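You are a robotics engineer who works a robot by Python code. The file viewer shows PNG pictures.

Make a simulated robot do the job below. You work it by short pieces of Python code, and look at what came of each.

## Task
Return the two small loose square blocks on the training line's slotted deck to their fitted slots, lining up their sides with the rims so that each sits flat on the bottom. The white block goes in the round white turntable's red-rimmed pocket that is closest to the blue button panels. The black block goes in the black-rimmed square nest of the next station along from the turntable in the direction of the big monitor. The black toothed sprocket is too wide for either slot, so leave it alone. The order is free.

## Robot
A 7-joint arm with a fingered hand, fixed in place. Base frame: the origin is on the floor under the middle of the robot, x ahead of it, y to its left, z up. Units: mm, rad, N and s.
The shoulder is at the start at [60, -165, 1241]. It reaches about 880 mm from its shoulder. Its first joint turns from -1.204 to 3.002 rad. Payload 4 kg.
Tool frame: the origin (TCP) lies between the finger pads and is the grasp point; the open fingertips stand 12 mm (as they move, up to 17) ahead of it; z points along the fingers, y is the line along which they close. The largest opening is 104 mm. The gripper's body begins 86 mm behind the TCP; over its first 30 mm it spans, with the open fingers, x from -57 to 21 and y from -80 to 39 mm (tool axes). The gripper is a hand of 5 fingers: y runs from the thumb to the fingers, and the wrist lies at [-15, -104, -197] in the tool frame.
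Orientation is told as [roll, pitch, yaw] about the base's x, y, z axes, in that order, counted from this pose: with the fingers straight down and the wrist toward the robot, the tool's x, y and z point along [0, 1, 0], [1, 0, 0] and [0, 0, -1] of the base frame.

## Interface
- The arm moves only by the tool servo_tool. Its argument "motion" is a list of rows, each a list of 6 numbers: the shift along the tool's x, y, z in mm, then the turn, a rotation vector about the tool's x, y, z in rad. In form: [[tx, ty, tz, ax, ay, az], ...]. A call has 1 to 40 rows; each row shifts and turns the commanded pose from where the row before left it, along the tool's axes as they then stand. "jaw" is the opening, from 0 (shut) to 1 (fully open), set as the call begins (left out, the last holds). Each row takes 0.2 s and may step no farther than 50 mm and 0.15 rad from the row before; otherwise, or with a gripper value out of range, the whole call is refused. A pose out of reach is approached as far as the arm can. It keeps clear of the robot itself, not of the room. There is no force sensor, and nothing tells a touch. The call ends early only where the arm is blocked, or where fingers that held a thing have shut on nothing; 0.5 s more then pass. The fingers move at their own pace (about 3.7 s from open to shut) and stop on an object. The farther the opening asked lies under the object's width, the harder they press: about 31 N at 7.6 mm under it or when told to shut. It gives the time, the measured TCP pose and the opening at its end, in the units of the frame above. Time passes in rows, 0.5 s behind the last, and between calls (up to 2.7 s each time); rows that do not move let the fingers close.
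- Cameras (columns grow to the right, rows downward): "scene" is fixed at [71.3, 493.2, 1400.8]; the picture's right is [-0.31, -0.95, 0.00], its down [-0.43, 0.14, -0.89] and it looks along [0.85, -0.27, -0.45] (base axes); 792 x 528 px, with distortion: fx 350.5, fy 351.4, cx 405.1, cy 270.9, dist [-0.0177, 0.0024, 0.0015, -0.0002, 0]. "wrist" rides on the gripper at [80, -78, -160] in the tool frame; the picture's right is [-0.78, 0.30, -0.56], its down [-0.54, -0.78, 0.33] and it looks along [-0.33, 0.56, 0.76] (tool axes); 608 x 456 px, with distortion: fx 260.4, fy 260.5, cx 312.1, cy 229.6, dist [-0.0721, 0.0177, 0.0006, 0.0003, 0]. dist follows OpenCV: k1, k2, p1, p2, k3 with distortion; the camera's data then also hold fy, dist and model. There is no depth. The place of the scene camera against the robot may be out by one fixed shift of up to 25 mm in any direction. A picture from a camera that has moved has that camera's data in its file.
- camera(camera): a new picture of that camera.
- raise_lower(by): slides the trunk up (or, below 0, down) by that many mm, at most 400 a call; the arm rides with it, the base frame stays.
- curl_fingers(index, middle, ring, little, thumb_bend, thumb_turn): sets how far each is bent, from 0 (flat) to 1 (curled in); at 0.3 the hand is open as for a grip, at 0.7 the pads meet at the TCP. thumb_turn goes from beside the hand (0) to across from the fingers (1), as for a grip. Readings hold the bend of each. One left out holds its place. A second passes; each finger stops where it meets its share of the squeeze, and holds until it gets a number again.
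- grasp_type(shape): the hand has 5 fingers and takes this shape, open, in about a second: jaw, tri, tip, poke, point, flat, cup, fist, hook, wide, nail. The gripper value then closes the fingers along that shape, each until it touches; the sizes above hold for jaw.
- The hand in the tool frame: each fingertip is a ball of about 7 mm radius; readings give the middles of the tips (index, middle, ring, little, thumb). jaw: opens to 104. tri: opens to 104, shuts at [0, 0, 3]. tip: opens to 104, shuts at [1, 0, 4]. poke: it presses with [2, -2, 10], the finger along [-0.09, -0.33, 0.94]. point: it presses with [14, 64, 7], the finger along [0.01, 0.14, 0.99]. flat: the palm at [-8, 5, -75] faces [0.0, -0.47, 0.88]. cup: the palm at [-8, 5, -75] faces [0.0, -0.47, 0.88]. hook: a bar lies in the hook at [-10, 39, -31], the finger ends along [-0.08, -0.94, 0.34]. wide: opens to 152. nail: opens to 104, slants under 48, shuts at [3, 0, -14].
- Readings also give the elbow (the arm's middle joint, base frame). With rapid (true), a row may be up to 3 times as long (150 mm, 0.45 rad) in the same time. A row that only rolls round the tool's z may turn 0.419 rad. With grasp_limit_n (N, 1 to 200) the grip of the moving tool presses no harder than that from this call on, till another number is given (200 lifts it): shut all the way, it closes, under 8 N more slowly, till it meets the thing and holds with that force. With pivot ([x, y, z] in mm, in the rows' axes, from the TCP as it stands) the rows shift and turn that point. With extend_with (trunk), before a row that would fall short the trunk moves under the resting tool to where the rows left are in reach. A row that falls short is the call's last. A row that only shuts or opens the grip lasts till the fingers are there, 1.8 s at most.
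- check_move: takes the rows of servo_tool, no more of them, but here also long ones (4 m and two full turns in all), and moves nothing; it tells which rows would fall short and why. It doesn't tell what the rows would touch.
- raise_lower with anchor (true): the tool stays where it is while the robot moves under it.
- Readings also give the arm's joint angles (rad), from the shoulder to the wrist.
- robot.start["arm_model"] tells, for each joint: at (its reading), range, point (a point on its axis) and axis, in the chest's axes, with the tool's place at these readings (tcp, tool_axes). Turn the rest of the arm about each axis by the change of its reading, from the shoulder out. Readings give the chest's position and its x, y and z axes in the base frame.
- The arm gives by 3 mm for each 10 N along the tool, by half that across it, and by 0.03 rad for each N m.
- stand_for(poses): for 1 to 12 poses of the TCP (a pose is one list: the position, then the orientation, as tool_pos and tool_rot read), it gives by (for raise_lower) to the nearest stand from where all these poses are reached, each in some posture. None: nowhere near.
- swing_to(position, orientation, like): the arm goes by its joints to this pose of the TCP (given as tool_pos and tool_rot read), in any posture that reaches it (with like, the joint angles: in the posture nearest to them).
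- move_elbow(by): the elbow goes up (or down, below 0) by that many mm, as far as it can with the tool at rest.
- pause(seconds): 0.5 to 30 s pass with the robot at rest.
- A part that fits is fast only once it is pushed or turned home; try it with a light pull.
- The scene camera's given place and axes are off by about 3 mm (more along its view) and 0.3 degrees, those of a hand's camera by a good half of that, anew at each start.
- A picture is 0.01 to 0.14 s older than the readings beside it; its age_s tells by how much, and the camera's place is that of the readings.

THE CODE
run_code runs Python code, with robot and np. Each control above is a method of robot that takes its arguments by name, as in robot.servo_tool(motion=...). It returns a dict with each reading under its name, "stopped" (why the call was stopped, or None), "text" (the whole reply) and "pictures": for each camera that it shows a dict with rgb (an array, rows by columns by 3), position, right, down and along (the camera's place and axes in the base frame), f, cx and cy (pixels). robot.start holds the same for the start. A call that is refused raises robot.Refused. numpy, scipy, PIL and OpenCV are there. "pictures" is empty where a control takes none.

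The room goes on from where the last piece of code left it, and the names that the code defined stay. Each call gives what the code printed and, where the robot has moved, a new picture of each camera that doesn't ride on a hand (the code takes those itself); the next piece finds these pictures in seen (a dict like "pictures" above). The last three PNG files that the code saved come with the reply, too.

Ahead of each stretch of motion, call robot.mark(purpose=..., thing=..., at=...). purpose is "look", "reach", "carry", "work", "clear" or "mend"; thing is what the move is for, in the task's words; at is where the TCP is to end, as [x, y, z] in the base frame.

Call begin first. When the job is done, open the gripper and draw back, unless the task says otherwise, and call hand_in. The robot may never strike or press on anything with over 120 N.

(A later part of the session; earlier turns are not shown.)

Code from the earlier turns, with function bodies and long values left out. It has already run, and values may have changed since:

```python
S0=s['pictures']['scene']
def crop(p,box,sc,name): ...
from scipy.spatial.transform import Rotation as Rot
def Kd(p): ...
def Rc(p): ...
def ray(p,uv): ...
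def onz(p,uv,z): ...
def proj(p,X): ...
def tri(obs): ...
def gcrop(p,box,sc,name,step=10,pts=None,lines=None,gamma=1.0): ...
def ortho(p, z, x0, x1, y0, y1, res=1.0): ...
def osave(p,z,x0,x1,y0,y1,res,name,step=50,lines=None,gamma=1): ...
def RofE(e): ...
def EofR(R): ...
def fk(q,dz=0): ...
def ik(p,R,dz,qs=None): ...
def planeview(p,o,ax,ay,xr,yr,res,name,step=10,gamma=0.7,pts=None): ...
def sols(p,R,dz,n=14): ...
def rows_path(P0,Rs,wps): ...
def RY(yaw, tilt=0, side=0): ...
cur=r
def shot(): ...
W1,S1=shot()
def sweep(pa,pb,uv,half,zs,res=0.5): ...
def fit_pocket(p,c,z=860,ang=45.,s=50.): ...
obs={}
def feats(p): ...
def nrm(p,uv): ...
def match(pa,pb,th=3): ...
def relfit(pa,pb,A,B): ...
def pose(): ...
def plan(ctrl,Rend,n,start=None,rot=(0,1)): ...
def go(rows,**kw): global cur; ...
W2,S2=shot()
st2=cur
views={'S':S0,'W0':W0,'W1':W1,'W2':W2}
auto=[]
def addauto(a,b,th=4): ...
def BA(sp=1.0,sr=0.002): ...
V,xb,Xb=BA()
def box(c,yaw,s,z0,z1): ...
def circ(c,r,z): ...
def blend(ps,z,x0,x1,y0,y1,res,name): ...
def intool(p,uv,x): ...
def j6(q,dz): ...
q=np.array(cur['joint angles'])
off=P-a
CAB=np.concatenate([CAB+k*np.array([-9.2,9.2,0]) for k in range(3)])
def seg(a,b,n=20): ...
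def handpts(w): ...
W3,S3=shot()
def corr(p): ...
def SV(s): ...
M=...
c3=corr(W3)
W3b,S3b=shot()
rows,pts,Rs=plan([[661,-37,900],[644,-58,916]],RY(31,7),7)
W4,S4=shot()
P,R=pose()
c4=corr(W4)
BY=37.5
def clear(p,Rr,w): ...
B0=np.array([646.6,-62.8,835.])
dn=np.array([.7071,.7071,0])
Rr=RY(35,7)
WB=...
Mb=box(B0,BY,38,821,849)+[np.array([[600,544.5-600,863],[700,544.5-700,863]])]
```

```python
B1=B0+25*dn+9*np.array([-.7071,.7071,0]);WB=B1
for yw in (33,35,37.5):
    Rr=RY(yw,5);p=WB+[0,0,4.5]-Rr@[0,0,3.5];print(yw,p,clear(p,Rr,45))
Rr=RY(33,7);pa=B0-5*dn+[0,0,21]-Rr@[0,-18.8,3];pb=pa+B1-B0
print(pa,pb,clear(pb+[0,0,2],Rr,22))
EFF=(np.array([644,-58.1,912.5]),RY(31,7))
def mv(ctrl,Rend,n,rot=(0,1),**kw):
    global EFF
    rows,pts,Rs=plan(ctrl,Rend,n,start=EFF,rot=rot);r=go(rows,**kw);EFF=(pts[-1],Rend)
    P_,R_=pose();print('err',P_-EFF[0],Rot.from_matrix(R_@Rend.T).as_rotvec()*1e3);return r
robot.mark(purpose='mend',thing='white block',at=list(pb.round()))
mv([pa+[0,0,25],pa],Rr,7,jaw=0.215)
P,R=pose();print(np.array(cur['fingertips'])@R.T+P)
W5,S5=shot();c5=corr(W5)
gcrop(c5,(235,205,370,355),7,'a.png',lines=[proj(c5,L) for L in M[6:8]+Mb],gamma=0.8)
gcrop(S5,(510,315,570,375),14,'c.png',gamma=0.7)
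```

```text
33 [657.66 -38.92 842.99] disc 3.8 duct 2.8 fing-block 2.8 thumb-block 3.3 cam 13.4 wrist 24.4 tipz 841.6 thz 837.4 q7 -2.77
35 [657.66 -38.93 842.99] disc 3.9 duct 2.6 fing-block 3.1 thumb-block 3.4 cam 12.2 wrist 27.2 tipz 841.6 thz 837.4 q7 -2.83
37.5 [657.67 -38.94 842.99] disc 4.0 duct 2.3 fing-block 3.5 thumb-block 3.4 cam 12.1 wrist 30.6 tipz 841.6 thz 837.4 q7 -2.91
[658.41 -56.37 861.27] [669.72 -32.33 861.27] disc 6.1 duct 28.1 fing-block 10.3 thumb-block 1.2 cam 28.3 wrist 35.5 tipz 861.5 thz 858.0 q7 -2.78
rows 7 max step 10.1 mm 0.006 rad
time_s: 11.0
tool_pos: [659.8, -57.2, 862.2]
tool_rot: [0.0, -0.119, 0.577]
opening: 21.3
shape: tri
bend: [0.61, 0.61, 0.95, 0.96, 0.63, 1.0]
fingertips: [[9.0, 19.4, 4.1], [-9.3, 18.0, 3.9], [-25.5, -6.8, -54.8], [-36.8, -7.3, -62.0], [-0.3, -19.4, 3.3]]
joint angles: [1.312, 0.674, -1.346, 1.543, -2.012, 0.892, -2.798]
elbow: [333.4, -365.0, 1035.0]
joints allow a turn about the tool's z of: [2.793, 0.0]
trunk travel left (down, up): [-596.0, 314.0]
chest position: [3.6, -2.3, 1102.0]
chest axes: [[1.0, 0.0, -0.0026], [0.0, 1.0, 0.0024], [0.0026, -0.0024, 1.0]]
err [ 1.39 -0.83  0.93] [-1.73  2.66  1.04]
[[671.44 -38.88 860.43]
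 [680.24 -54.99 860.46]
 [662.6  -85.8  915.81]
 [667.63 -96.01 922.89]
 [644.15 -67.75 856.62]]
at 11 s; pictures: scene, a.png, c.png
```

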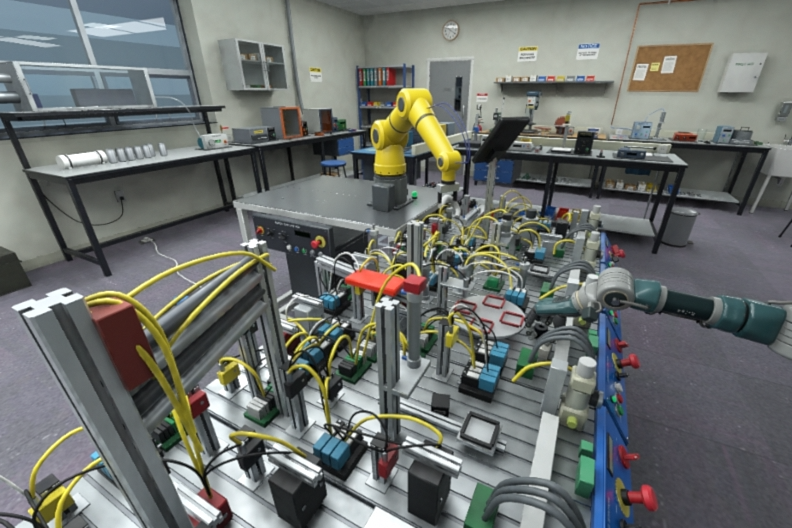

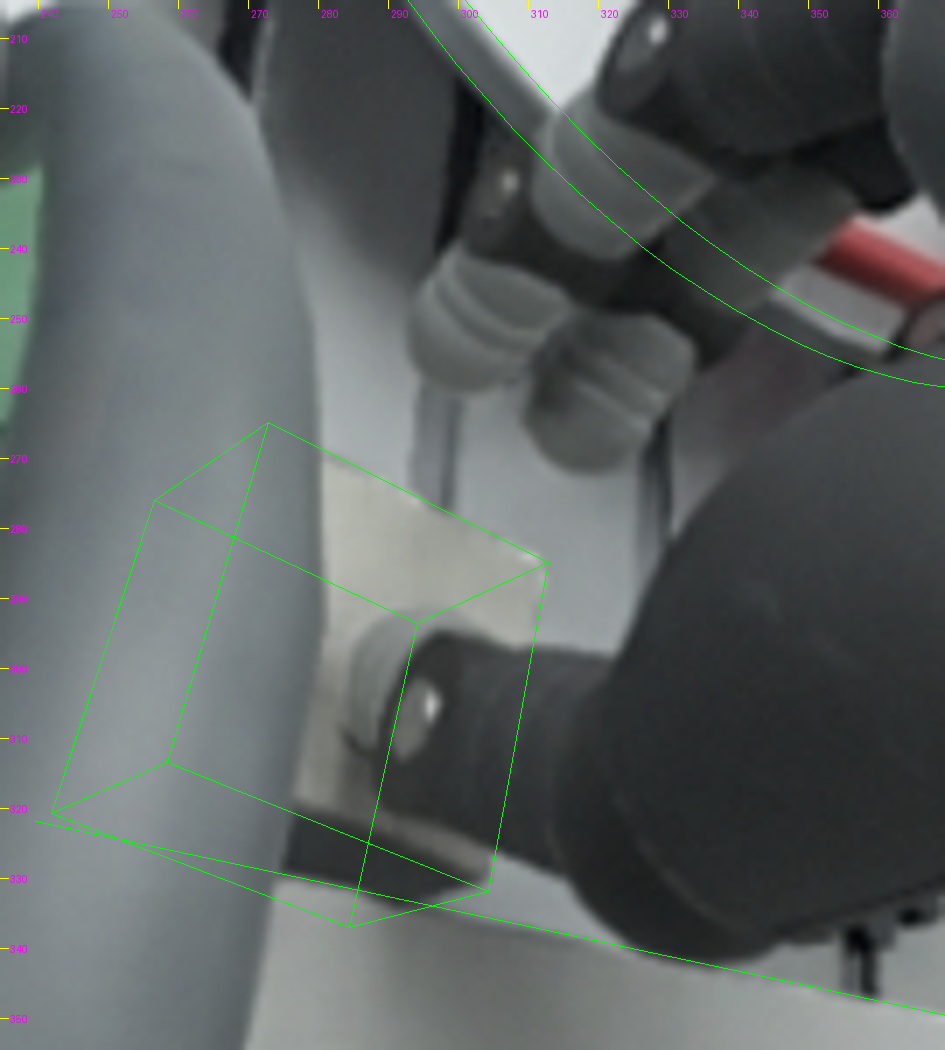

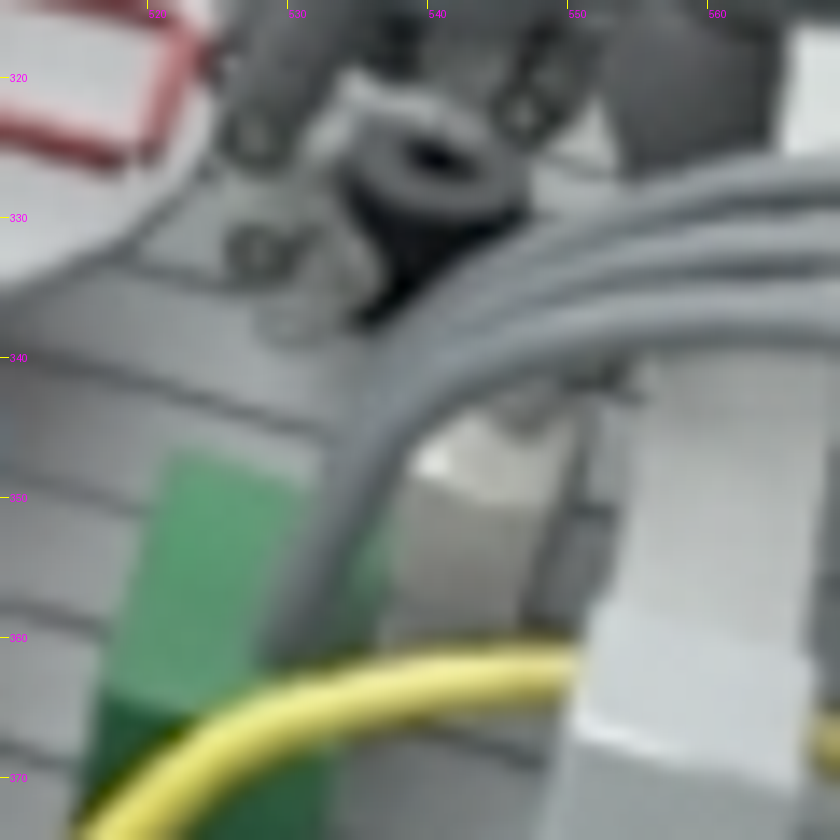

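```python
d_=(B1-B0)*1.04
wps=[(pa+d_*s+[0,0,-1.0],Rr) for s in (0.08,0.3,0.58,0.85,1.0,1.0)]+[(pa+d_+[0,0,4],Rr),(pa+d_+[-1,-1,9],Rr)]
robot.mark(purpose='mend',thing='white block',at=list(wps[-1][0].round()))
go(rows_path(*EFF,wps));EFF=wps[-1]
P,R=pose();print(P-EFF[0])
W6,S6=shot();c6=corr(W6)
Mb=box(B1,BY,38,821,849)
gcrop(c6,(235,205,370,355),7,'a.png',lines=[proj(c6,L) for L in M[6:8]+Mb],gamma=0.8)
gcrop(S6,(510,315,570,375),14,'c.png',gamma=0.7,lines=[proj(V['S'],L) for L in Mb[1:2]])
osave(c6,849,600,720,-100,20,0.12,'b.png',step=10,lines=Mb[:2])
```

```text
time_s: 13.0
tool_pos: [671.4, -32.3, 869.0]
tool_rot: [0.0, -0.119, 0.577]
opening: 21.9
shape: tri
bend: [0.61, 0.61, 0.95, 0.96, 0.62, 1.0]
fingertips: [[9.0, 19.4, 4.1], [-9.3, 18.0, 3.9], [-25.5, -6.8, -54.8], [-36.8, -7.3, -62.0], [-0.3, -19.4, 3.3]]
joint angles: [1.335, 0.6, -1.347, 1.487, -2.021, 0.911, -2.782]
elbow: [345.7, -341.6, 1039.2]
joints allow a turn about the tool's z of: [2.618, 0.0]
trunk travel left (down, up): [-596.0, 314.0]
chest position: [4.1, -2.0, 1101.9]
chest axes: [[1.0, 0.0002, -0.0031], [-0.0002, 1.0, 0.0022], [0.0031, -0.0022, 1.0]]
[ 2.23  0.07 -1.27]
at 13 s; pictures: scene, a.png, c.png, b.png
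```

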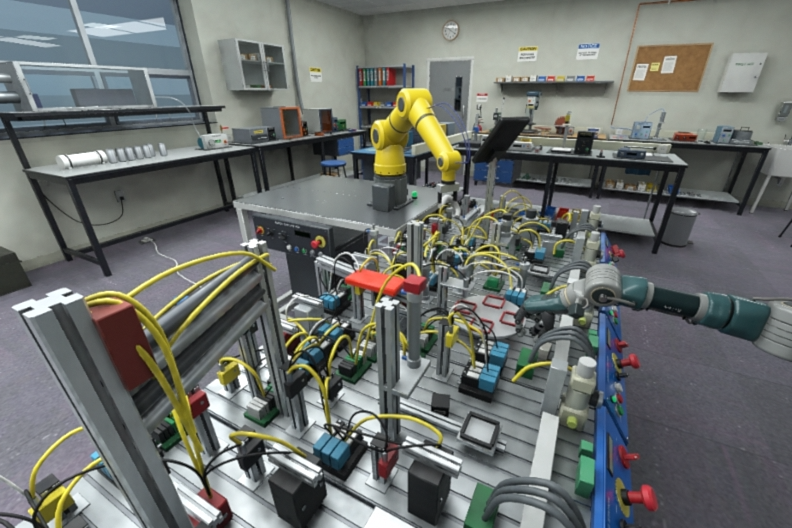

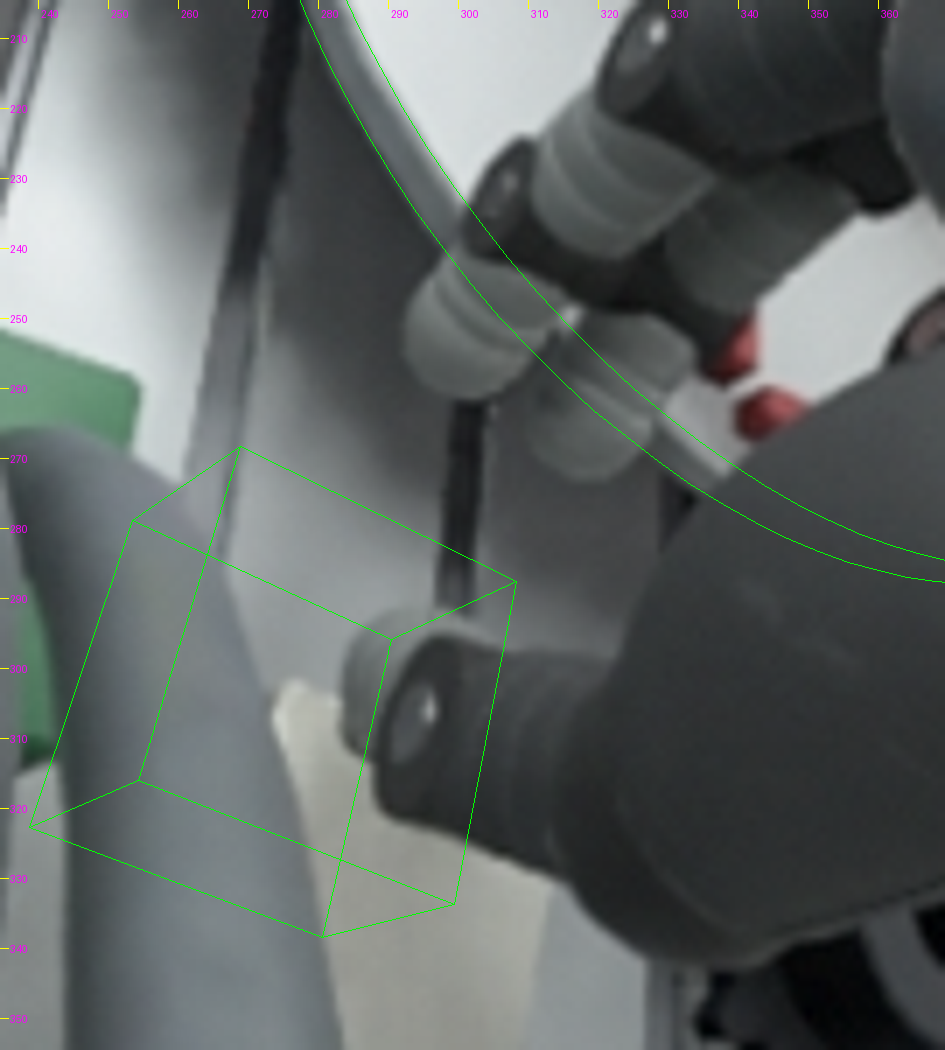

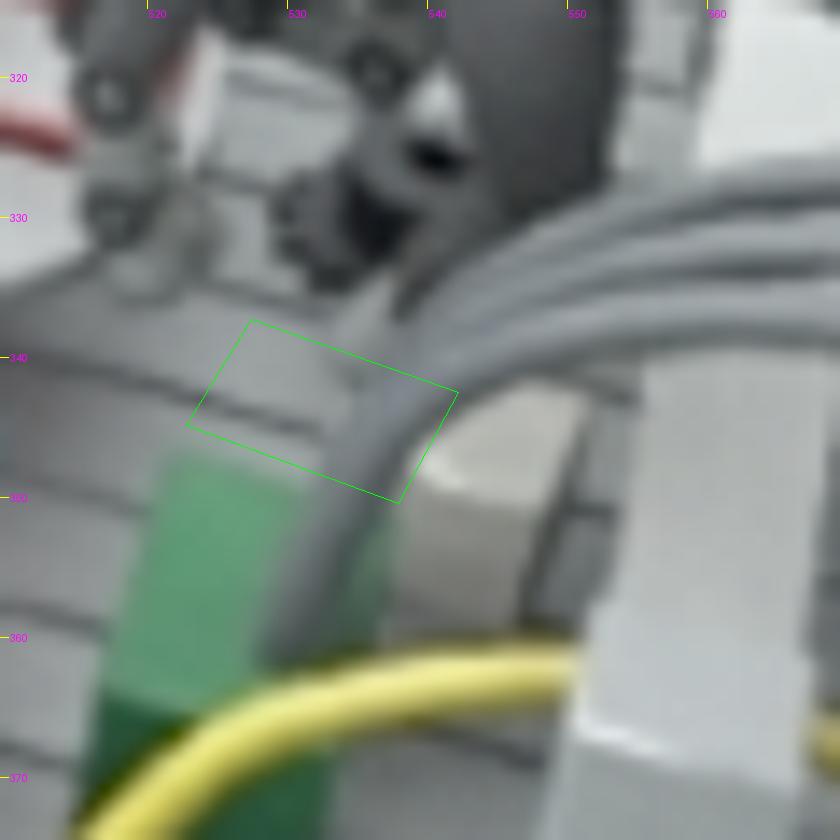

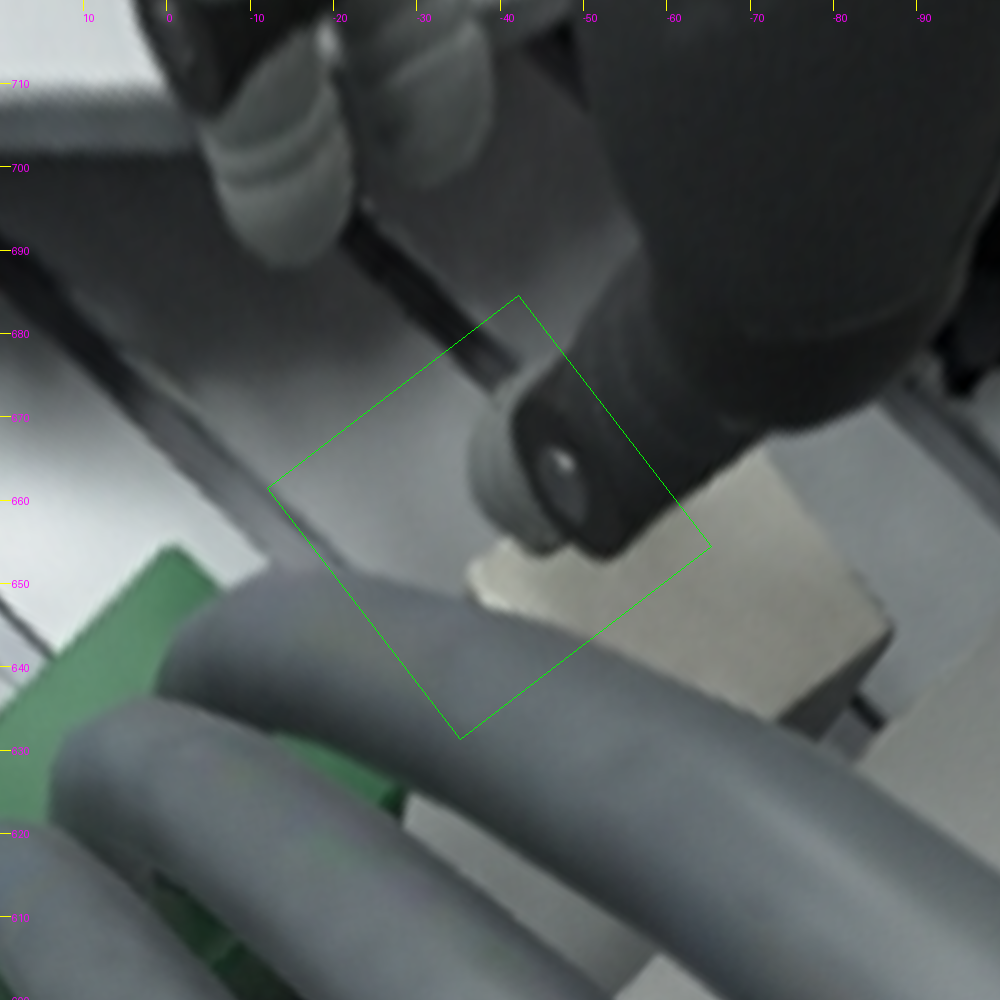

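```python
st6=cur
views.update(W3=W3,W4=W4,W5=W5,W6=W6)
for k in ('W3','W4','W5','W6'):
    for nm,c in (('pL',(755.4,58)),('pB',(851.7,58.1))):
        t,uv=fit_pocket(views[k],np.array(c),z=864);obs[nm][k]=uv
for a,b in (('W2','W3'),('W2','W4'),('W3','W5'),('W3','W6'),('W4','W5'),('W4','W6'),('W1','W4')): addauto(a,b,3)
obs.update({'n_fi':{'W4':(290.7,290.7),'W5':(312.3,285.3)},'n_ni':{'W4':(257,276.3),'W6':(274.3,300.8)},'n_fp':{'W5':(303.7,331.5),'S':(552.3,343)},'n_np':{'W4':(246,315.7),'S':(548.3,351.7)}})
allauto=auto;rs=np.random.RandomState(0);auto=[a for a in allauto if rs.rand()<0.5]
V,xb,Xb=BA()
CT=(W2['position']-np.array(st2['tool_pos']))@RofE(st2['tool_rot']);RT=RofE(st2['tool_rot']).T@Rc(W2);print(CT)
def tcp_of(v):
    R_=Rc(v)@Rot.from_rotvec(-xb[3:6]*1e-3).as_matrix();p=v['position']-R_@xb[:3];Rt=R_@RT.T;return p-Rt@CT,Rt
for k,ty in (('W2',-32.7),('W3',-30.5),('W4',-30.5),('W5',-19),('W6',-19)):
    p,Rt=tcp_of(V[k]);print(k,p,EofR(Rt)*1e3,'thumb',p+Rt@[0,ty,3])
```

```text
W2 W3 297
W2 W4 594
W3 W5 485
W3 W6 746
W4 W5 295
W4 W6 376
W1 W4 61
handeye [ 0.11  0.26  1.4   1.19  0.37 -0.7 ]
S [ 4.24 -2.3  12.41 -0.18 -2.84 -1.57]
W0 [ 0.44  0.36 -0.02 -0.69 -0.32 -0.49]
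W1 [-1.44 -0.45 -0.81 -0.41  1.09  0.01]
W2 [ 0.68 -0.03  0.11  1.31 -0.24 -0.19]
W3 [0.35 0.43 0.15 0.35 0.38 0.61]
W4 [-0.01 -0.22  0.77 -0.02  0.45 -1.65]
W5 [-0.23 -0.13 -0.51 -0.07 -0.77  0.43]
W6 [-0.28 -0.18 -0.15 -0.58  0.05  1.47]
pF [755.56 -38.1  863.79] [0.24 0.19 0.18 0.   0.   0.   0.   0.  ]
pR [851.3  -37.97 864.19] [0.22 0.19 0.1  0.   0.   0.   0.   0.  ]
pL [755.08  57.77 864.78] [0.   0.12 0.78 0.51 1.3  0.16 0.35 0.54]
pB [851.23  58.22 864.24] [0.   1.05 1.28 0.48 1.44 0.38 0.24 1.1 ]
w_fi [691.4  -44.65 848.62] [1.26 0.39 0.92 0.27 0.   0.   0.   0.  ]
w_fp [658.74 -63.61 849.59] [0.   1.51 1.22 1.76 0.   0.   0.   0.  ]
w_np [637.98 -33.01 851.93] [0.   0.22 0.33 0.14 0.   0.   0.   0.  ]
w_ni [671.26 -12.56 847.26] [0.59 0.38 0.33 0.25 0.   0.   0.   0.  ]
g_fi [650.5   -1.63 856.42] [0.   0.25 1.05 0.65 0.   0.   0.   0.  ]
g_ni [603.12  48.72 851.14] [0.   0.19 0.   0.1  0.   0.   0.   0.  ]
v1 [672.2   62.33 875.58] [5.01 2.25 0.   0.68 0.   0.   0.   0.  ]
v2 [611.73 125.92 872.71] [0.   2.14 0.   1.18 0.   0.   0.   0.  ]
vb1 [595.34  93.66 824.03] [0.   0.34 0.   0.19 0.   0.   0.   0.  ]
vb2 [542.09 147.73 821.95] [0.7  0.   0.   0.34 0.   0.   0.   0.  ]
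v3 [550.09 140.74 872.11] [1.03 0.   0.   0.44 0.   0.   0.   0.  ]
v4 [573.28 164.57 871.44] [0.46 0.   0.   0.21 0.   0.   0.   0.  ]
n_fi [679.73 -67.63 839.81] [0.   0.   0.   0.   0.   0.03 0.03 0.  ]
n_ni [661.22 -36.56 831.1 ] [0.   0.   0.   0.   0.   0.46 0.   0.37]
n_fp [642.89 -88.97 848.52] [1.92 0.   0.   0.   0.   0.   0.52 0.  ]
n_np [622.64 -60.25 845.1 ] [0.13 0.   0.   0.   0.   0.05 0.   0.  ]
[  79.72  -77.82 -160.89]
W2 [656.02 -36.86 920.82] [   7.02 -123.87  533.68] thumb [628.39 -53.16 913.8 ]
W3 [662.46 -36.81 863.14] [  -4.63 -124.6   545.79] thumb [636.92 -52.33 856.37]
W4 [644.86 -58.09 911.97] [   2.59 -129.52  543.72] thumb [619.31 -73.53 905.06]
W5 [659.19 -56.97 861.69] [   2.5  -122.19  574.49] thumb [643.66 -67.01 856.4 ]
W6 [670.33 -32.47 868.94] [   4.02 -119.18  574.37] thumb [654.79 -42.52 863.7 ]
at 13 s; pictures: none, as the robot has not moved
```

```python
a7=np.array([0,.605,.796]);n7=np.array([0,.796,-.605]);ex=np.array([1.,0,0]);WR=np.array([-15,-104,-197.])
def ring(s,r,n=48):
    t=np.linspace(0,2*np.pi,n);return WR+s*a7+r*(np.cos(t)[:,None]*ex+np.sin(t)[:,None]*n7)
ims=[]
for S_,k,bx in ((S0,'W0',(565,110,735,260)),(S1,'W1',(550,180,720,330)),(S4,'W4',(510,220,680,370))):
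    p,Rt=tcp_of(V[k]);sv=SV(S_)
    gcrop(sv,bx,6.5,k+'.png',lines=[proj(sv,ring(s,r)@Rt.T+p) for s,r in((55,35),(90,35))],gamma=0.8)
gcrop(W4,(0,0,608,456),2,'W1.png',step=50,lines=[proj(V['W4'],ring(s,r)@Rt.T+p) for s,r in((90,35),)])
```

```text
at 13 s; pictures: W0.png, W4.png, W1.png
```

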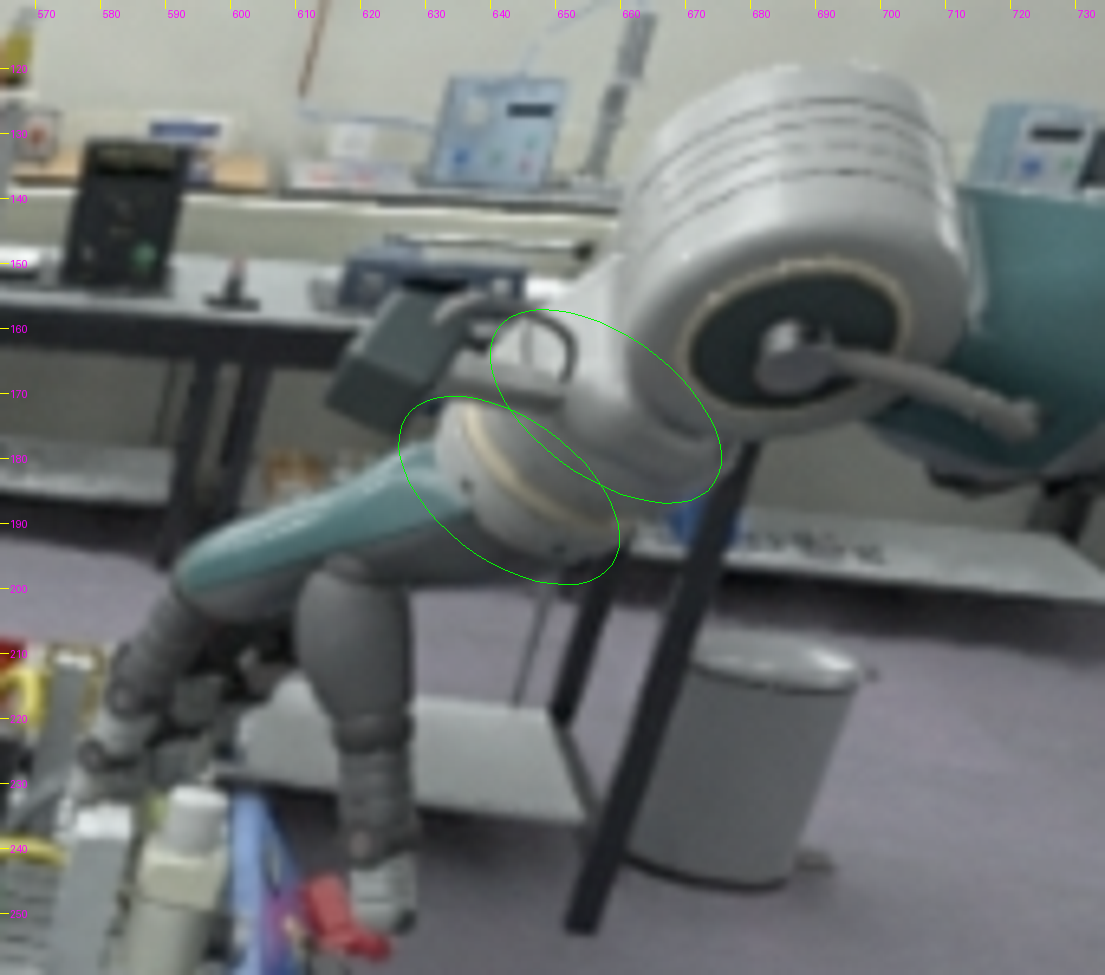

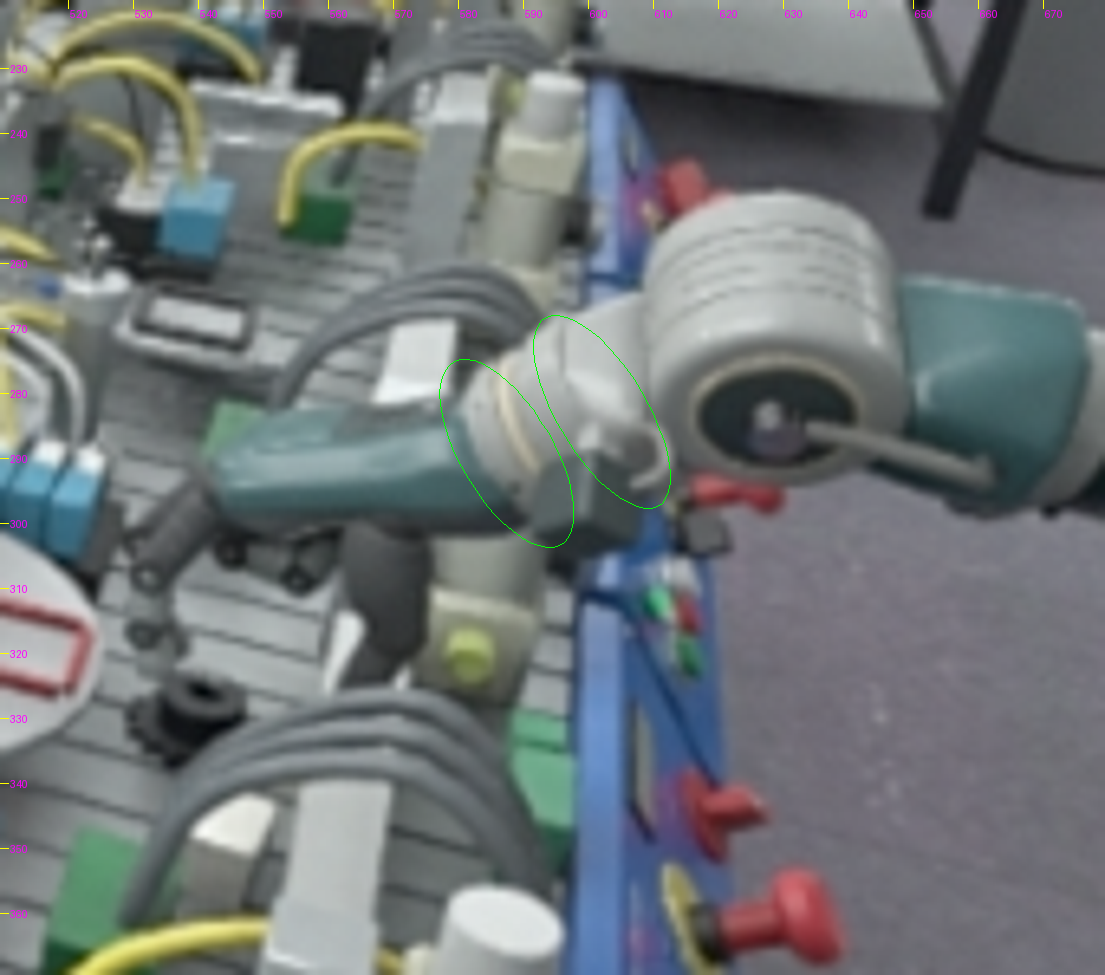

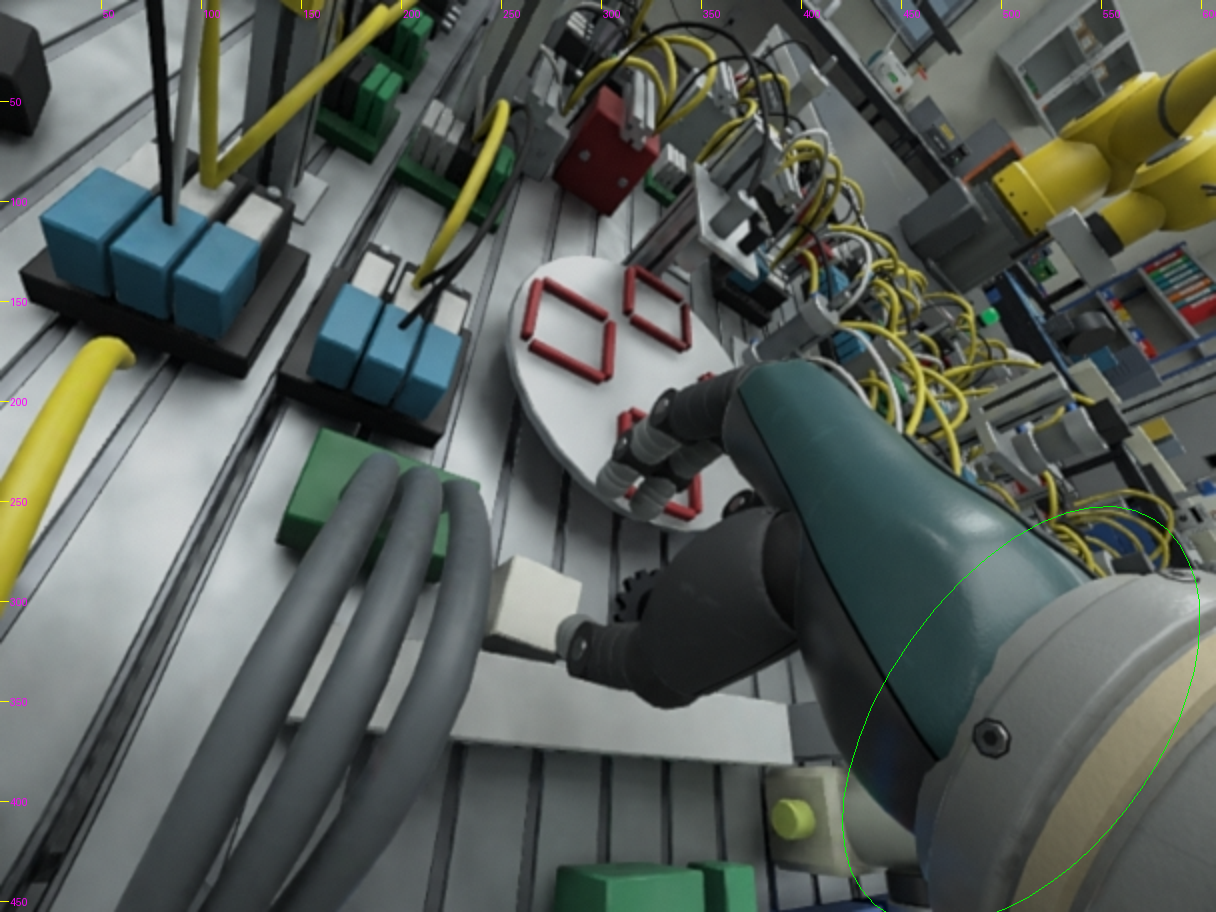

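```python
from scipy.spatial import ConvexHull
palm=np.array([[x,y,z] for (y,z,xs) in((-75,-109,(-40,10)),(-60,-102,(-48,17)),(-35,-91,(-55,21)),(0,-73,(-58,22)),(30,-60,(-58,22)),(39,-78,(-58,22)),(-40,-140,(-45,15))) for x in xs],float)
hulls=[ConvexHull(palm).equations,ConvexHull(np.r_[ring(40,34,24),ring(86,33,24)]).equations,
       ConvexHull(np.array([[x,y,z] for x in(-50,-17) for y in(-17,28) for z in(-36,-80)],float)).equations,
       ConvexHull(np.array([[x+r*np.cos(t),y+r*np.sin(t),z] for x,y,z,r in((0,-42,-45,12),(2,-38,-62,18),(3,-30,-90,16)) for t in np.linspace(0,6.28,12)])).equations]
def bodyd(p,Rr,Q):
    L=(Q-p)@Rr;return [(L@h[:,:3].T+h[:,3]).max(1).min() for h in hulls]
WB=np.array([646.8,-62.6,834.3]);q=np.array(cur['joint angles'])
for yw,dx in((-52.5,2),(-52.5,5),(-60,5)):
  for tau in (0,-4,-8):
    for side in (0,-5):
        Rr=RY(yw,tau,side);p=WB+[0,0,4.5]+dx*RY(yw)[:,0]-Rr@[0,0,3.5]
        Rp=RY(-45,tau,side);pp=np.array([755.5,-38.1,861.3+18.5])+dx*RY(-45)[:,0]-Rp@[0,0,3.5]
        qq,e=ik(pp-off,Rp,-140,q);q1,e1=ik(p-off,Rr,-140,q)
        print(yw,dx,tau,side,np.array(bodyd(p,Rr,CAB))-6,clear(p,Rr,48),'| q6 %.2f pocket q4 %.2f e %.1f'%(q1[5],qq[3],e))
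```

```text
-52.5 2 0 0 [-11.21  -4.02  39.38   3.15] disc 44.9 duct 25.2 fing-block 5.1 thumb-block 5.0 cam 103.6 wrist 30.3 tipz 838.3 thz 839.3 q7 -1.32 | q6 1.82 pocket q4 0.63 e 0.0
-52.5 2 0 -5 [-6.35  2.15 39.38  4.15] disc 42.7 duct 25.3 fing-block 5.1 thumb-block 5.0 cam 111.5 wrist 38.6 tipz 837.6 thz 839.3 q7 -1.37 | q6 1.85 pocket q4 0.38 e 0.0
-52.5 2 -4 0 [-6.11 -0.77 40.15  7.95] disc 44.9 duct 25.2 fing-block 5.0 thumb-block 4.9 cam 105.6 wrist 30.6 tipz 836.1 thz 841.5 q7 -1.33 | q6 1.79 pocket q4 0.54 e 0.0
-52.5 2 -4 -5 [-1.07  4.95 40.15  8.13] disc 42.5 duct 25.2 fing-block 4.9 thumb-block 4.9 cam 113.5 wrist 39.3 tipz 835.4 thz 841.5 q7 -1.39 | q6 1.82 pocket q4 0.13 e 0.7
-52.5 2 -8 0 [ 0.02  6.05 40.61 12.38] disc 45.0 duct 25.2 fing-block 4.7 thumb-block 4.6 cam 108.3 wrist 34.1 tipz 833.9 thz 843.7 q7 -1.35 | q6 1.76 pocket q4 0.42 e 0.0
-52.5 2 -8 -5 [ 6.03 10.98 40.61 11.95] disc 42.4 duct 25.2 fing-block 4.6 thumb-block 4.6 cam 116.1 wrist 42.8 tipz 833.2 thz 843.7 q7 -1.42 | q6 1.79 pocket q4 0.12 e 5.4
-52.5 5 0 0 [-10.33  -2.96  39.38   3.73] disc 41.9 duct 28.2 fing-block 5.1 thumb-block 5.0 cam 106.1 wrist 31.3 tipz 838.3 thz 839.3 q7 -1.32 | q6 1.82 pocket q4 0.59 e 0.0
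-52.5 5 0 -5 [-5.76  3.29 39.38  4.81] disc 39.7 duct 28.2 fing-block 5.1 thumb-block 5.0 cam 113.9 wrist 40.1 tipz 837.6 thz 839.3 q7 -1.38 | q6 1.84 pocket q4 0.30 e 0.0
-52.5 5 -4 0 [-4.92  0.45 40.15  8.02] disc 41.9 duct 28.2 fing-block 5.0 thumb-block 4.9 cam 108.0 wrist 31.7 tipz 836.1 thz 841.5 q7 -1.34 | q6 1.79 pocket q4 0.50 e 0.0
-52.5 5 -4 -5 [ 0.42  6.28 40.15  8.29] disc 39.5 duct 28.2 fing-block 4.9 thumb-block 4.9 cam 115.9 wrist 41.0 tipz 835.4 thz 841.5 q7 -1.40 | q6 1.81 pocket q4 0.12 e 2.5
-52.5 5 -8 0 [ 1.17  6.98 40.61 11.96] disc 42.0 duct 28.1 fing-block 4.7 thumb-block 4.6 cam 110.7 wrist 35.3 tipz 833.9 thz 843.7 q7 -1.36 | q6 1.75 pocket q4 0.36 e 0.0
-52.5 5 -8 -5 [ 7.3  12.49 40.61 11.57] disc 39.4 duct 28.2 fing-block 4.6 thumb-block 4.6 cam 118.5 wrist 44.4 tipz 833.2 thz 843.7 q7 -1.42 | q6 1.78 pocket q4 0.12 e 7.1
-60 5 0 0 [-9.52  1.44 35.26  5.82] disc 46.9 duct 32.1 fing-block 4.4 thumb-block 4.1 cam 113.3 wrist 38.7 tipz 838.3 thz 839.3 q7 -1.23 | q6 1.87 pocket q4 0.59 e 0.0
-60 5 0 -5 [-4.04  7.7  34.3   7.2 ] disc 45.1 duct 32.2 fing-block 4.4 thumb-block 4.1 cam 120.9 wrist 47.3 tipz 837.6 thz 839.3 q7 -1.29 | q6 1.89 pocket q4 0.30 e 0.0
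-60 5 -4 0 [-4.18  3.09 41.78  8.83] disc 47.1 duct 32.1 fing-block 4.3 thumb-block 4.0 cam 114.9 wrist 38.1 tipz 836.1 thz 841.5 q7 -1.24 | q6 1.84 pocket q4 0.50 e 0.0
-60 5 -4 -5 [ 1.93  9.16 41.78 10.16] disc 45.3 duct 32.2 fing-block 4.3 thumb-block 4.0 cam 122.8 wrist 48.1 tipz 835.4 thz 841.5 q7 -1.31 | q6 1.86 pocket q4 0.12 e 2.5
-60 5 -8 0 [ 1.26  7.84 42.23 11.6 ] disc 47.4 duct 32.0 fing-block 4.0 thumb-block 3.7 cam 117.2 wrist 40.3 tipz 833.9 thz 843.7 q7 -1.25 | q6 1.80 pocket q4 0.36 e 0.0
-60 5 -8 -5 [ 8.06 14.04 42.23 12.45] disc 45.5 duct 32.1 fing-block 4.1 thumb-block 3.7 cam 125.2 wrist 50.7 tipz 833.2 thz 843.7 q7 -1.33 | q6 1.83 pocket q4 0.12 e 7.1
at 13 s; pictures: none, as the robot has not moved
```

```python
def greend(T):
    n=(T[:,0]+T[:,1])*.7071;a=(T[:,0]-T[:,1])*.7071
    return np.linalg.norm(np.c_[np.maximum(abs(n-440)-19,0),np.maximum(a-461.3,0),np.maximum(T[:,2]-855.5,0)],axis=1).min()-8.5
def clear2(p,Rr,w):
    F,T=handpts(w);F=F@Rr.T+p;T=T@Rr.T+p
    bx=lambda Q:np.linalg.norm(np.maximum(abs((Q-WB)@RY(BY))-[19,19,14],0),axis=1).min()
    du=np.hypot(np.maximum((F[:,0]+F[:,1])*.7071-385,0),np.maximum(F[:,2]-863,0)).min()-8
    return 'body %s green %.1f duct %.1f fing-block %.1f thumb-block %.1f tipz %.1f thz %.1f'%(np.array(bodyd(p,Rr,CAB))-6,greend(T),du,bx(F)-7.2,bx(T)-7.8,F[0,2],T[0,2])
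Rg=RY(-52.5,-7,-2);Yg=RY(-52.5)
for ty,tz in((-29,875),(-29,849),(-27.5,843.5)):
    pg=WB*[1,1,0]+Yg@[1,ty,-tz]-Rg@[0,-37.8,3];print(pg,clear2(pg,Rg,60))
pre=pg+[-1,1,34]
rows,pts,Rs=plan([[668,-36,905],[655,-62,910],pre],Rg,15,start=EFF,rot=(0.04,1))
for p,Rr in zip(pts,Rs): print(p,np.array(bodyd(p,Rr,CAB)).min()-6)
for tau,side in((-7,-2),(-7,0),(-5,0)):
    Rp=RY(-45,tau,side)
    print(robot.check_move(motion=rows_path(*EFF,[([660,-50,905],RY(-10)),(pre,Rg),(pg,Rg),(pg+[10,0,55],Rg),([756,-37.5,897],Rp),([756,-37.5,882],Rp)]))['text'])
```

```text
[653.08 -68.98 873.37] body [27.59 26.95 47.62 19.79] green 14.5 duct 6.7 fing-block 23.8 thumb-block 20.7 tipz 864.6 thz 875.0
[653.08 -68.98 847.37] body [ 7.3  14.5  48.3  19.81] green 2.1 duct 6.2 fing-block 19.2 thumb-block 2.2 tipz 838.6 thz 849.0
[654.   -70.17 841.87] body [ 4.72 13.12 50.46 21.3 ] green 2.5 duct 6.0 fing-block 20.7 thumb-block 0.7 tipz 833.1 thz 843.5
rows 15 max step 7.5 mm 0.122 rad
[669.07 -32.67 872.97] 23.560513546701728
[668.88 -33.2  876.95] 20.617887347732676
[668.56 -34.03 881.98] 19.75741184584753
[668.03 -35.29 887.82] 20.077636081051786
[667.18 -37.22 894.18] 20.568677503295724
[665.79 -40.23 900.56] 19.867810639949255
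[663.49 -44.98 905.81] 19.27207287817967
[660.28 -51.48 907.64] 19.140148469400337
[657.43 -57.55 904.61] 18.799047164648684
[655.67 -61.64 898.98] 18.516003629896552
[654.59 -64.37 892.97] 18.448339955476143
[653.9  -66.29 887.32] 18.89247832543083
[653.45 -67.65 882.42] 19.60732563056331
[653.16 -68.59 878.52] 19.578400912956354
[653.   -69.17 875.87] 19.92645752058405
every row is in reach
fingertips at the last pose, as now bent (base frame): [[776.0, -45.0, 875.0], [762.0, -57.0, 876.0], [740.0, -54.0, 938.0], [732.0, -62.0, 945.0], [743.0, -25.0, 881.0]]
every row is in reach
fingertips at the last pose, as now bent (base frame): [[776.0, -45.0, 876.0], [762.0, -57.0, 876.0], [738.0, -56.0, 937.0], [731.0, -63.0, 944.0], [743.0, -24.0, 881.0]]
every row is in reach
fingertips at the last pose, as now bent (base frame): [[776.0, -45.0, 876.0], [762.0, -57.0, 876.0], [737.0, -54.0, 937.0], [729.0, -62.0, 944.0], [743.0, -24.0, 880.0]]
at 13 s; pictures: scene
```

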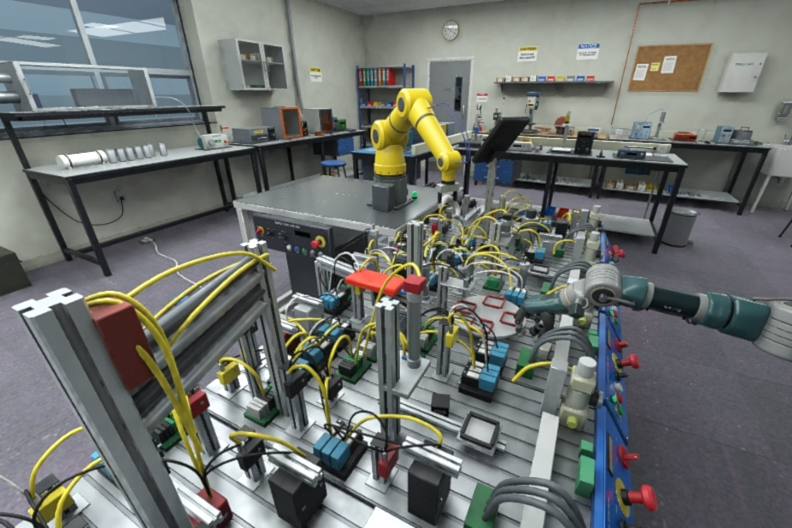

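```python
EFF=(EFF[0]+[0.8,-0.2,-0.9],EFF[1])
robot.mark(purpose='reach',thing='white block',at=list(pg.round()))
mv([[669,-36,905],[655,-62,910],pre+[0,0,2]],Rg,15,rot=(0.04,1),jaw=0.585)
W7,S7=shot();c7=corr(W7);st7=cur
Mb=box(WB,BY,38,820.3,848.3)
gcrop(c7,(215,205,370,375),6.5,'a.png',lines=[proj(c7,L) for L in M[6:8]+Mb],gamma=0.8)
crop(W7,(0,0,608,456),2,'b.png')
gcrop(S7,(490,250,660,400),6,'c.png',gamma=0.7)
```

```text
rows 15 max step 7.4 mm 0.122 rad
time_s: 16.4
tool_pos: [652.6, -69.8, 879.2]
tool_rot: [-0.031, 0.123, -0.913]
opening: 59.1
shape: tri
bend: [0.47, 0.47, 0.95, 0.96, 0.47, 1.0]
fingertips: [[8.3, 37.3, 4.3], [-9.8, 37.3, 3.7], [-25.5, -6.8, -54.8], [-36.8, -7.3, -62.0], [-0.9, -38.2, 3.3]]
joint angles: [1.428, 0.319, -1.363, 1.269, -2.265, 1.826, -1.41]
elbow: [387.5, -252.6, 1055.6]
joints allow a turn about the tool's z of: [0.873, -1.396]
trunk travel left (down, up): [-596.0, 314.0]
chest position: [3.5, -0.0, 1099.9]
chest axes: [[1.0, 0.0, -0.0034], [0.0, 1.0, 0.0016], [0.0034, -0.0016, 1.0]]
err [-0.4  -0.63  1.33] [ 3.02 -2.57  2.82]
at 16 s; pictures: scene, a.png, b.png, c.png
```

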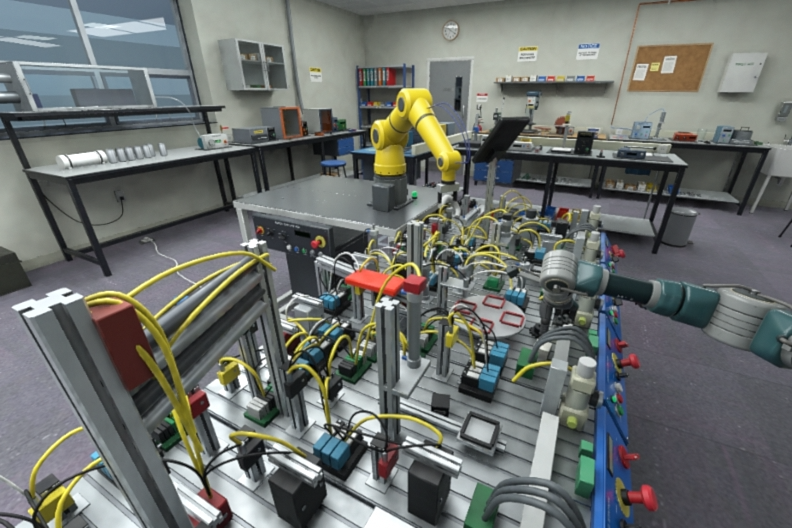

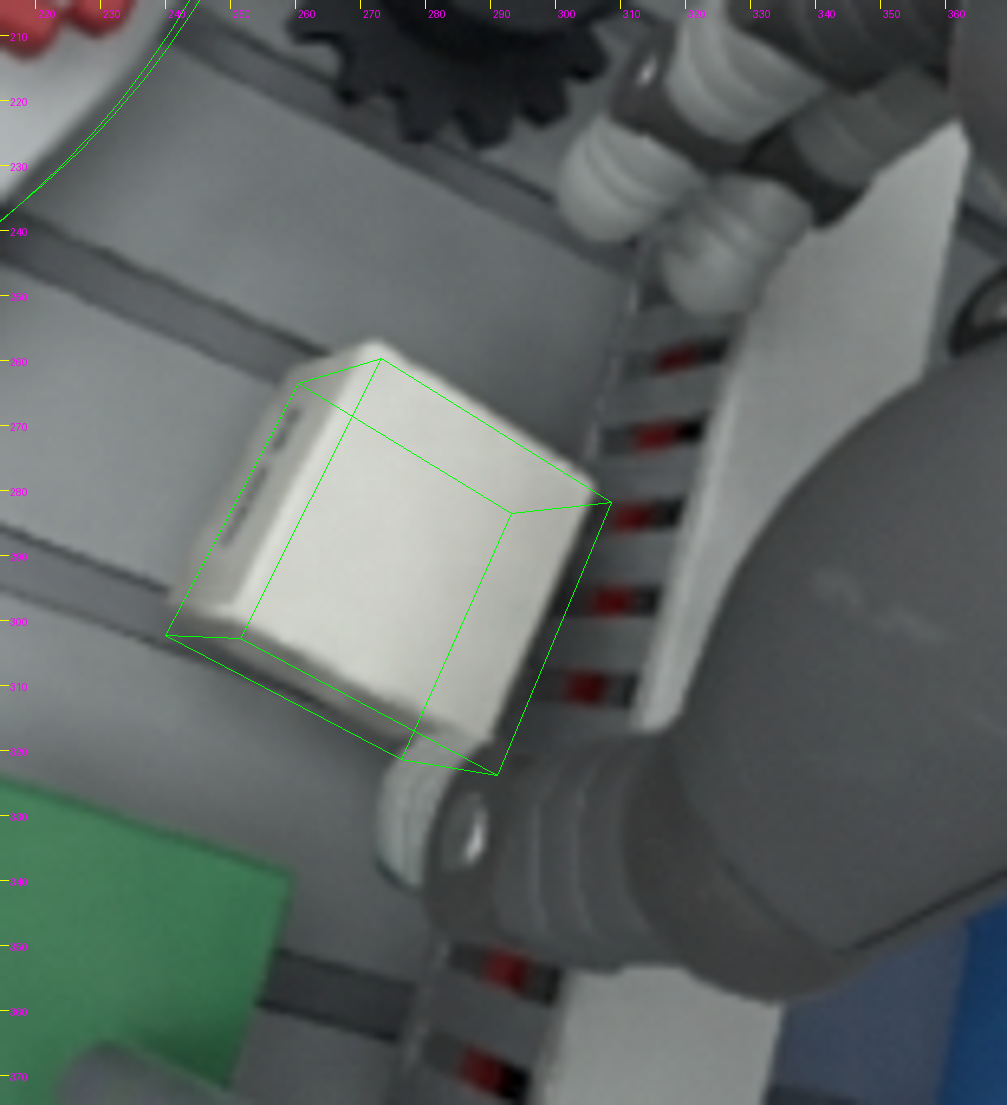

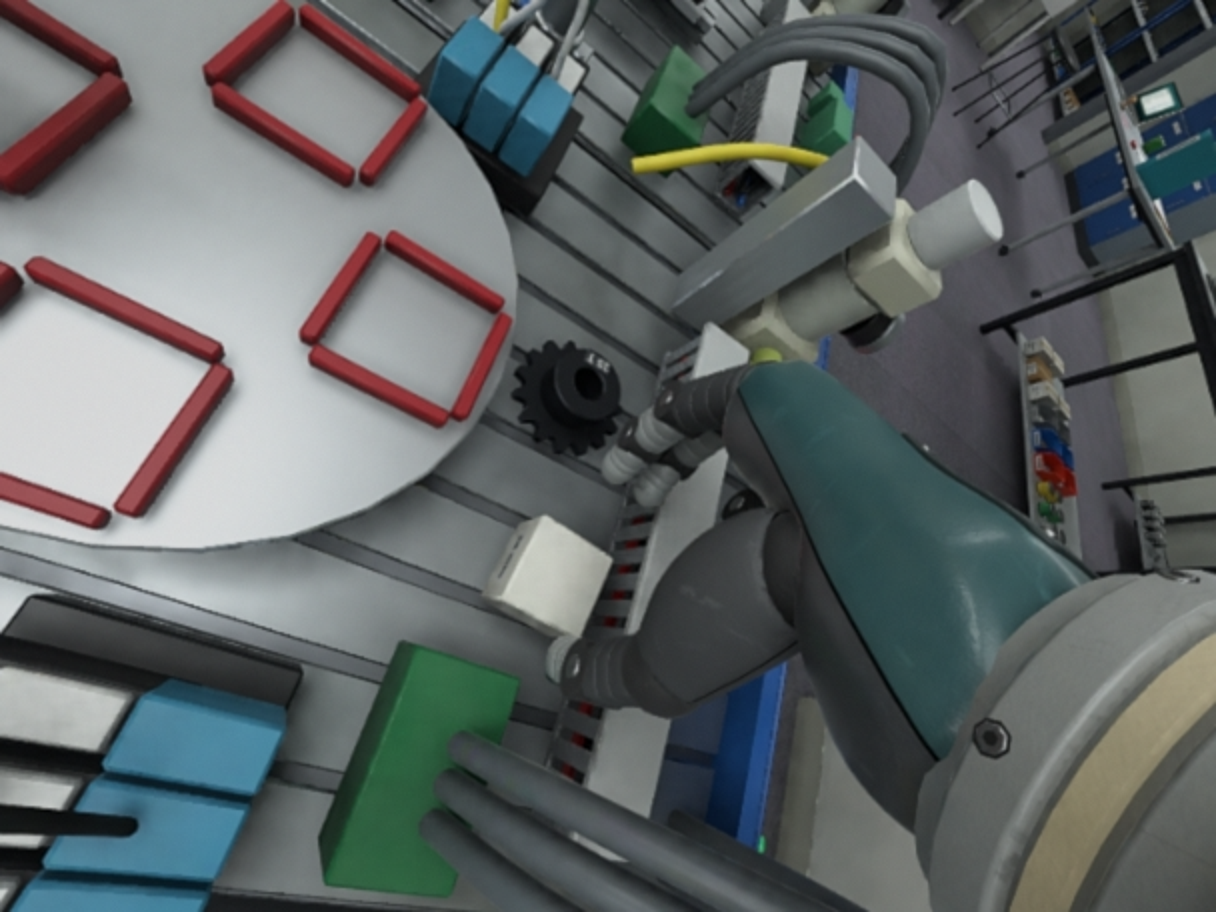

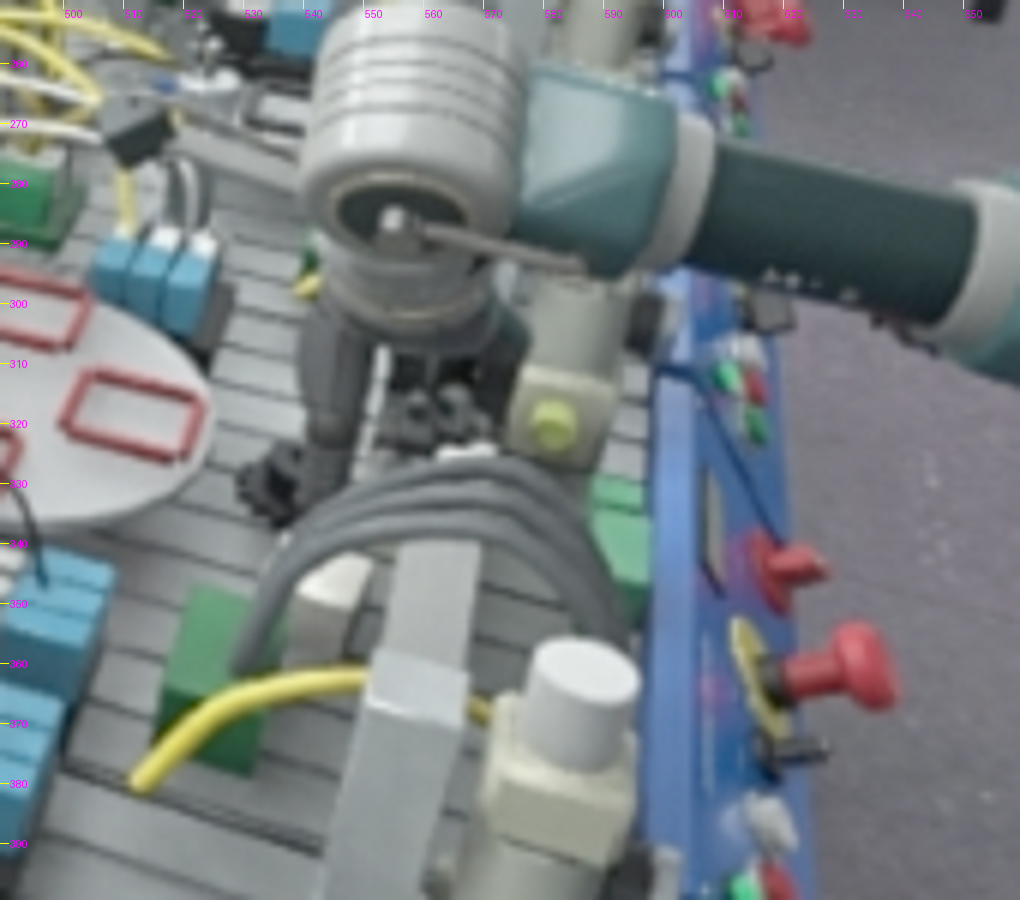

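```python
views['W7']=W7
for nm,c in (('pF',(755.5,-38.1)),('pR',(851.4,-38)),('pL',(755.4,58))):
    t,uv=fit_pocket(c7,np.array(c),z=864);obs[nm]['W7']=uv;print(nm,t)
for k in ('n_fi','n_ni','n_fp','n_np','v1','v2'): obs.pop(k)
obs['spr']={'W0':(232.5,254),'W1':(264.5,228.3),'W7':(295,191.5),'S':(541,325.8)}
gcrop(c7,(140,300,280,456),7,'a.png',gamma=0.8)
osave(c7,848.5,600,720,-120,20,0.12,'b.png',step=10,lines=Mb[:2])
gcrop(c7,(140,100,320,235),7,'c.png',gamma=0.8)
```

```text
pF [757.34 -39.27  45.12  53.84 102.91   3.34  -6.45]
pR [854.26 -39.16  45.11  53.96  89.07   3.72  -2.92]
pL [757.09  57.01  45.11  53.74  85.13   3.    -3.49]
at 16 s; pictures: a.png, b.png, c.png
```

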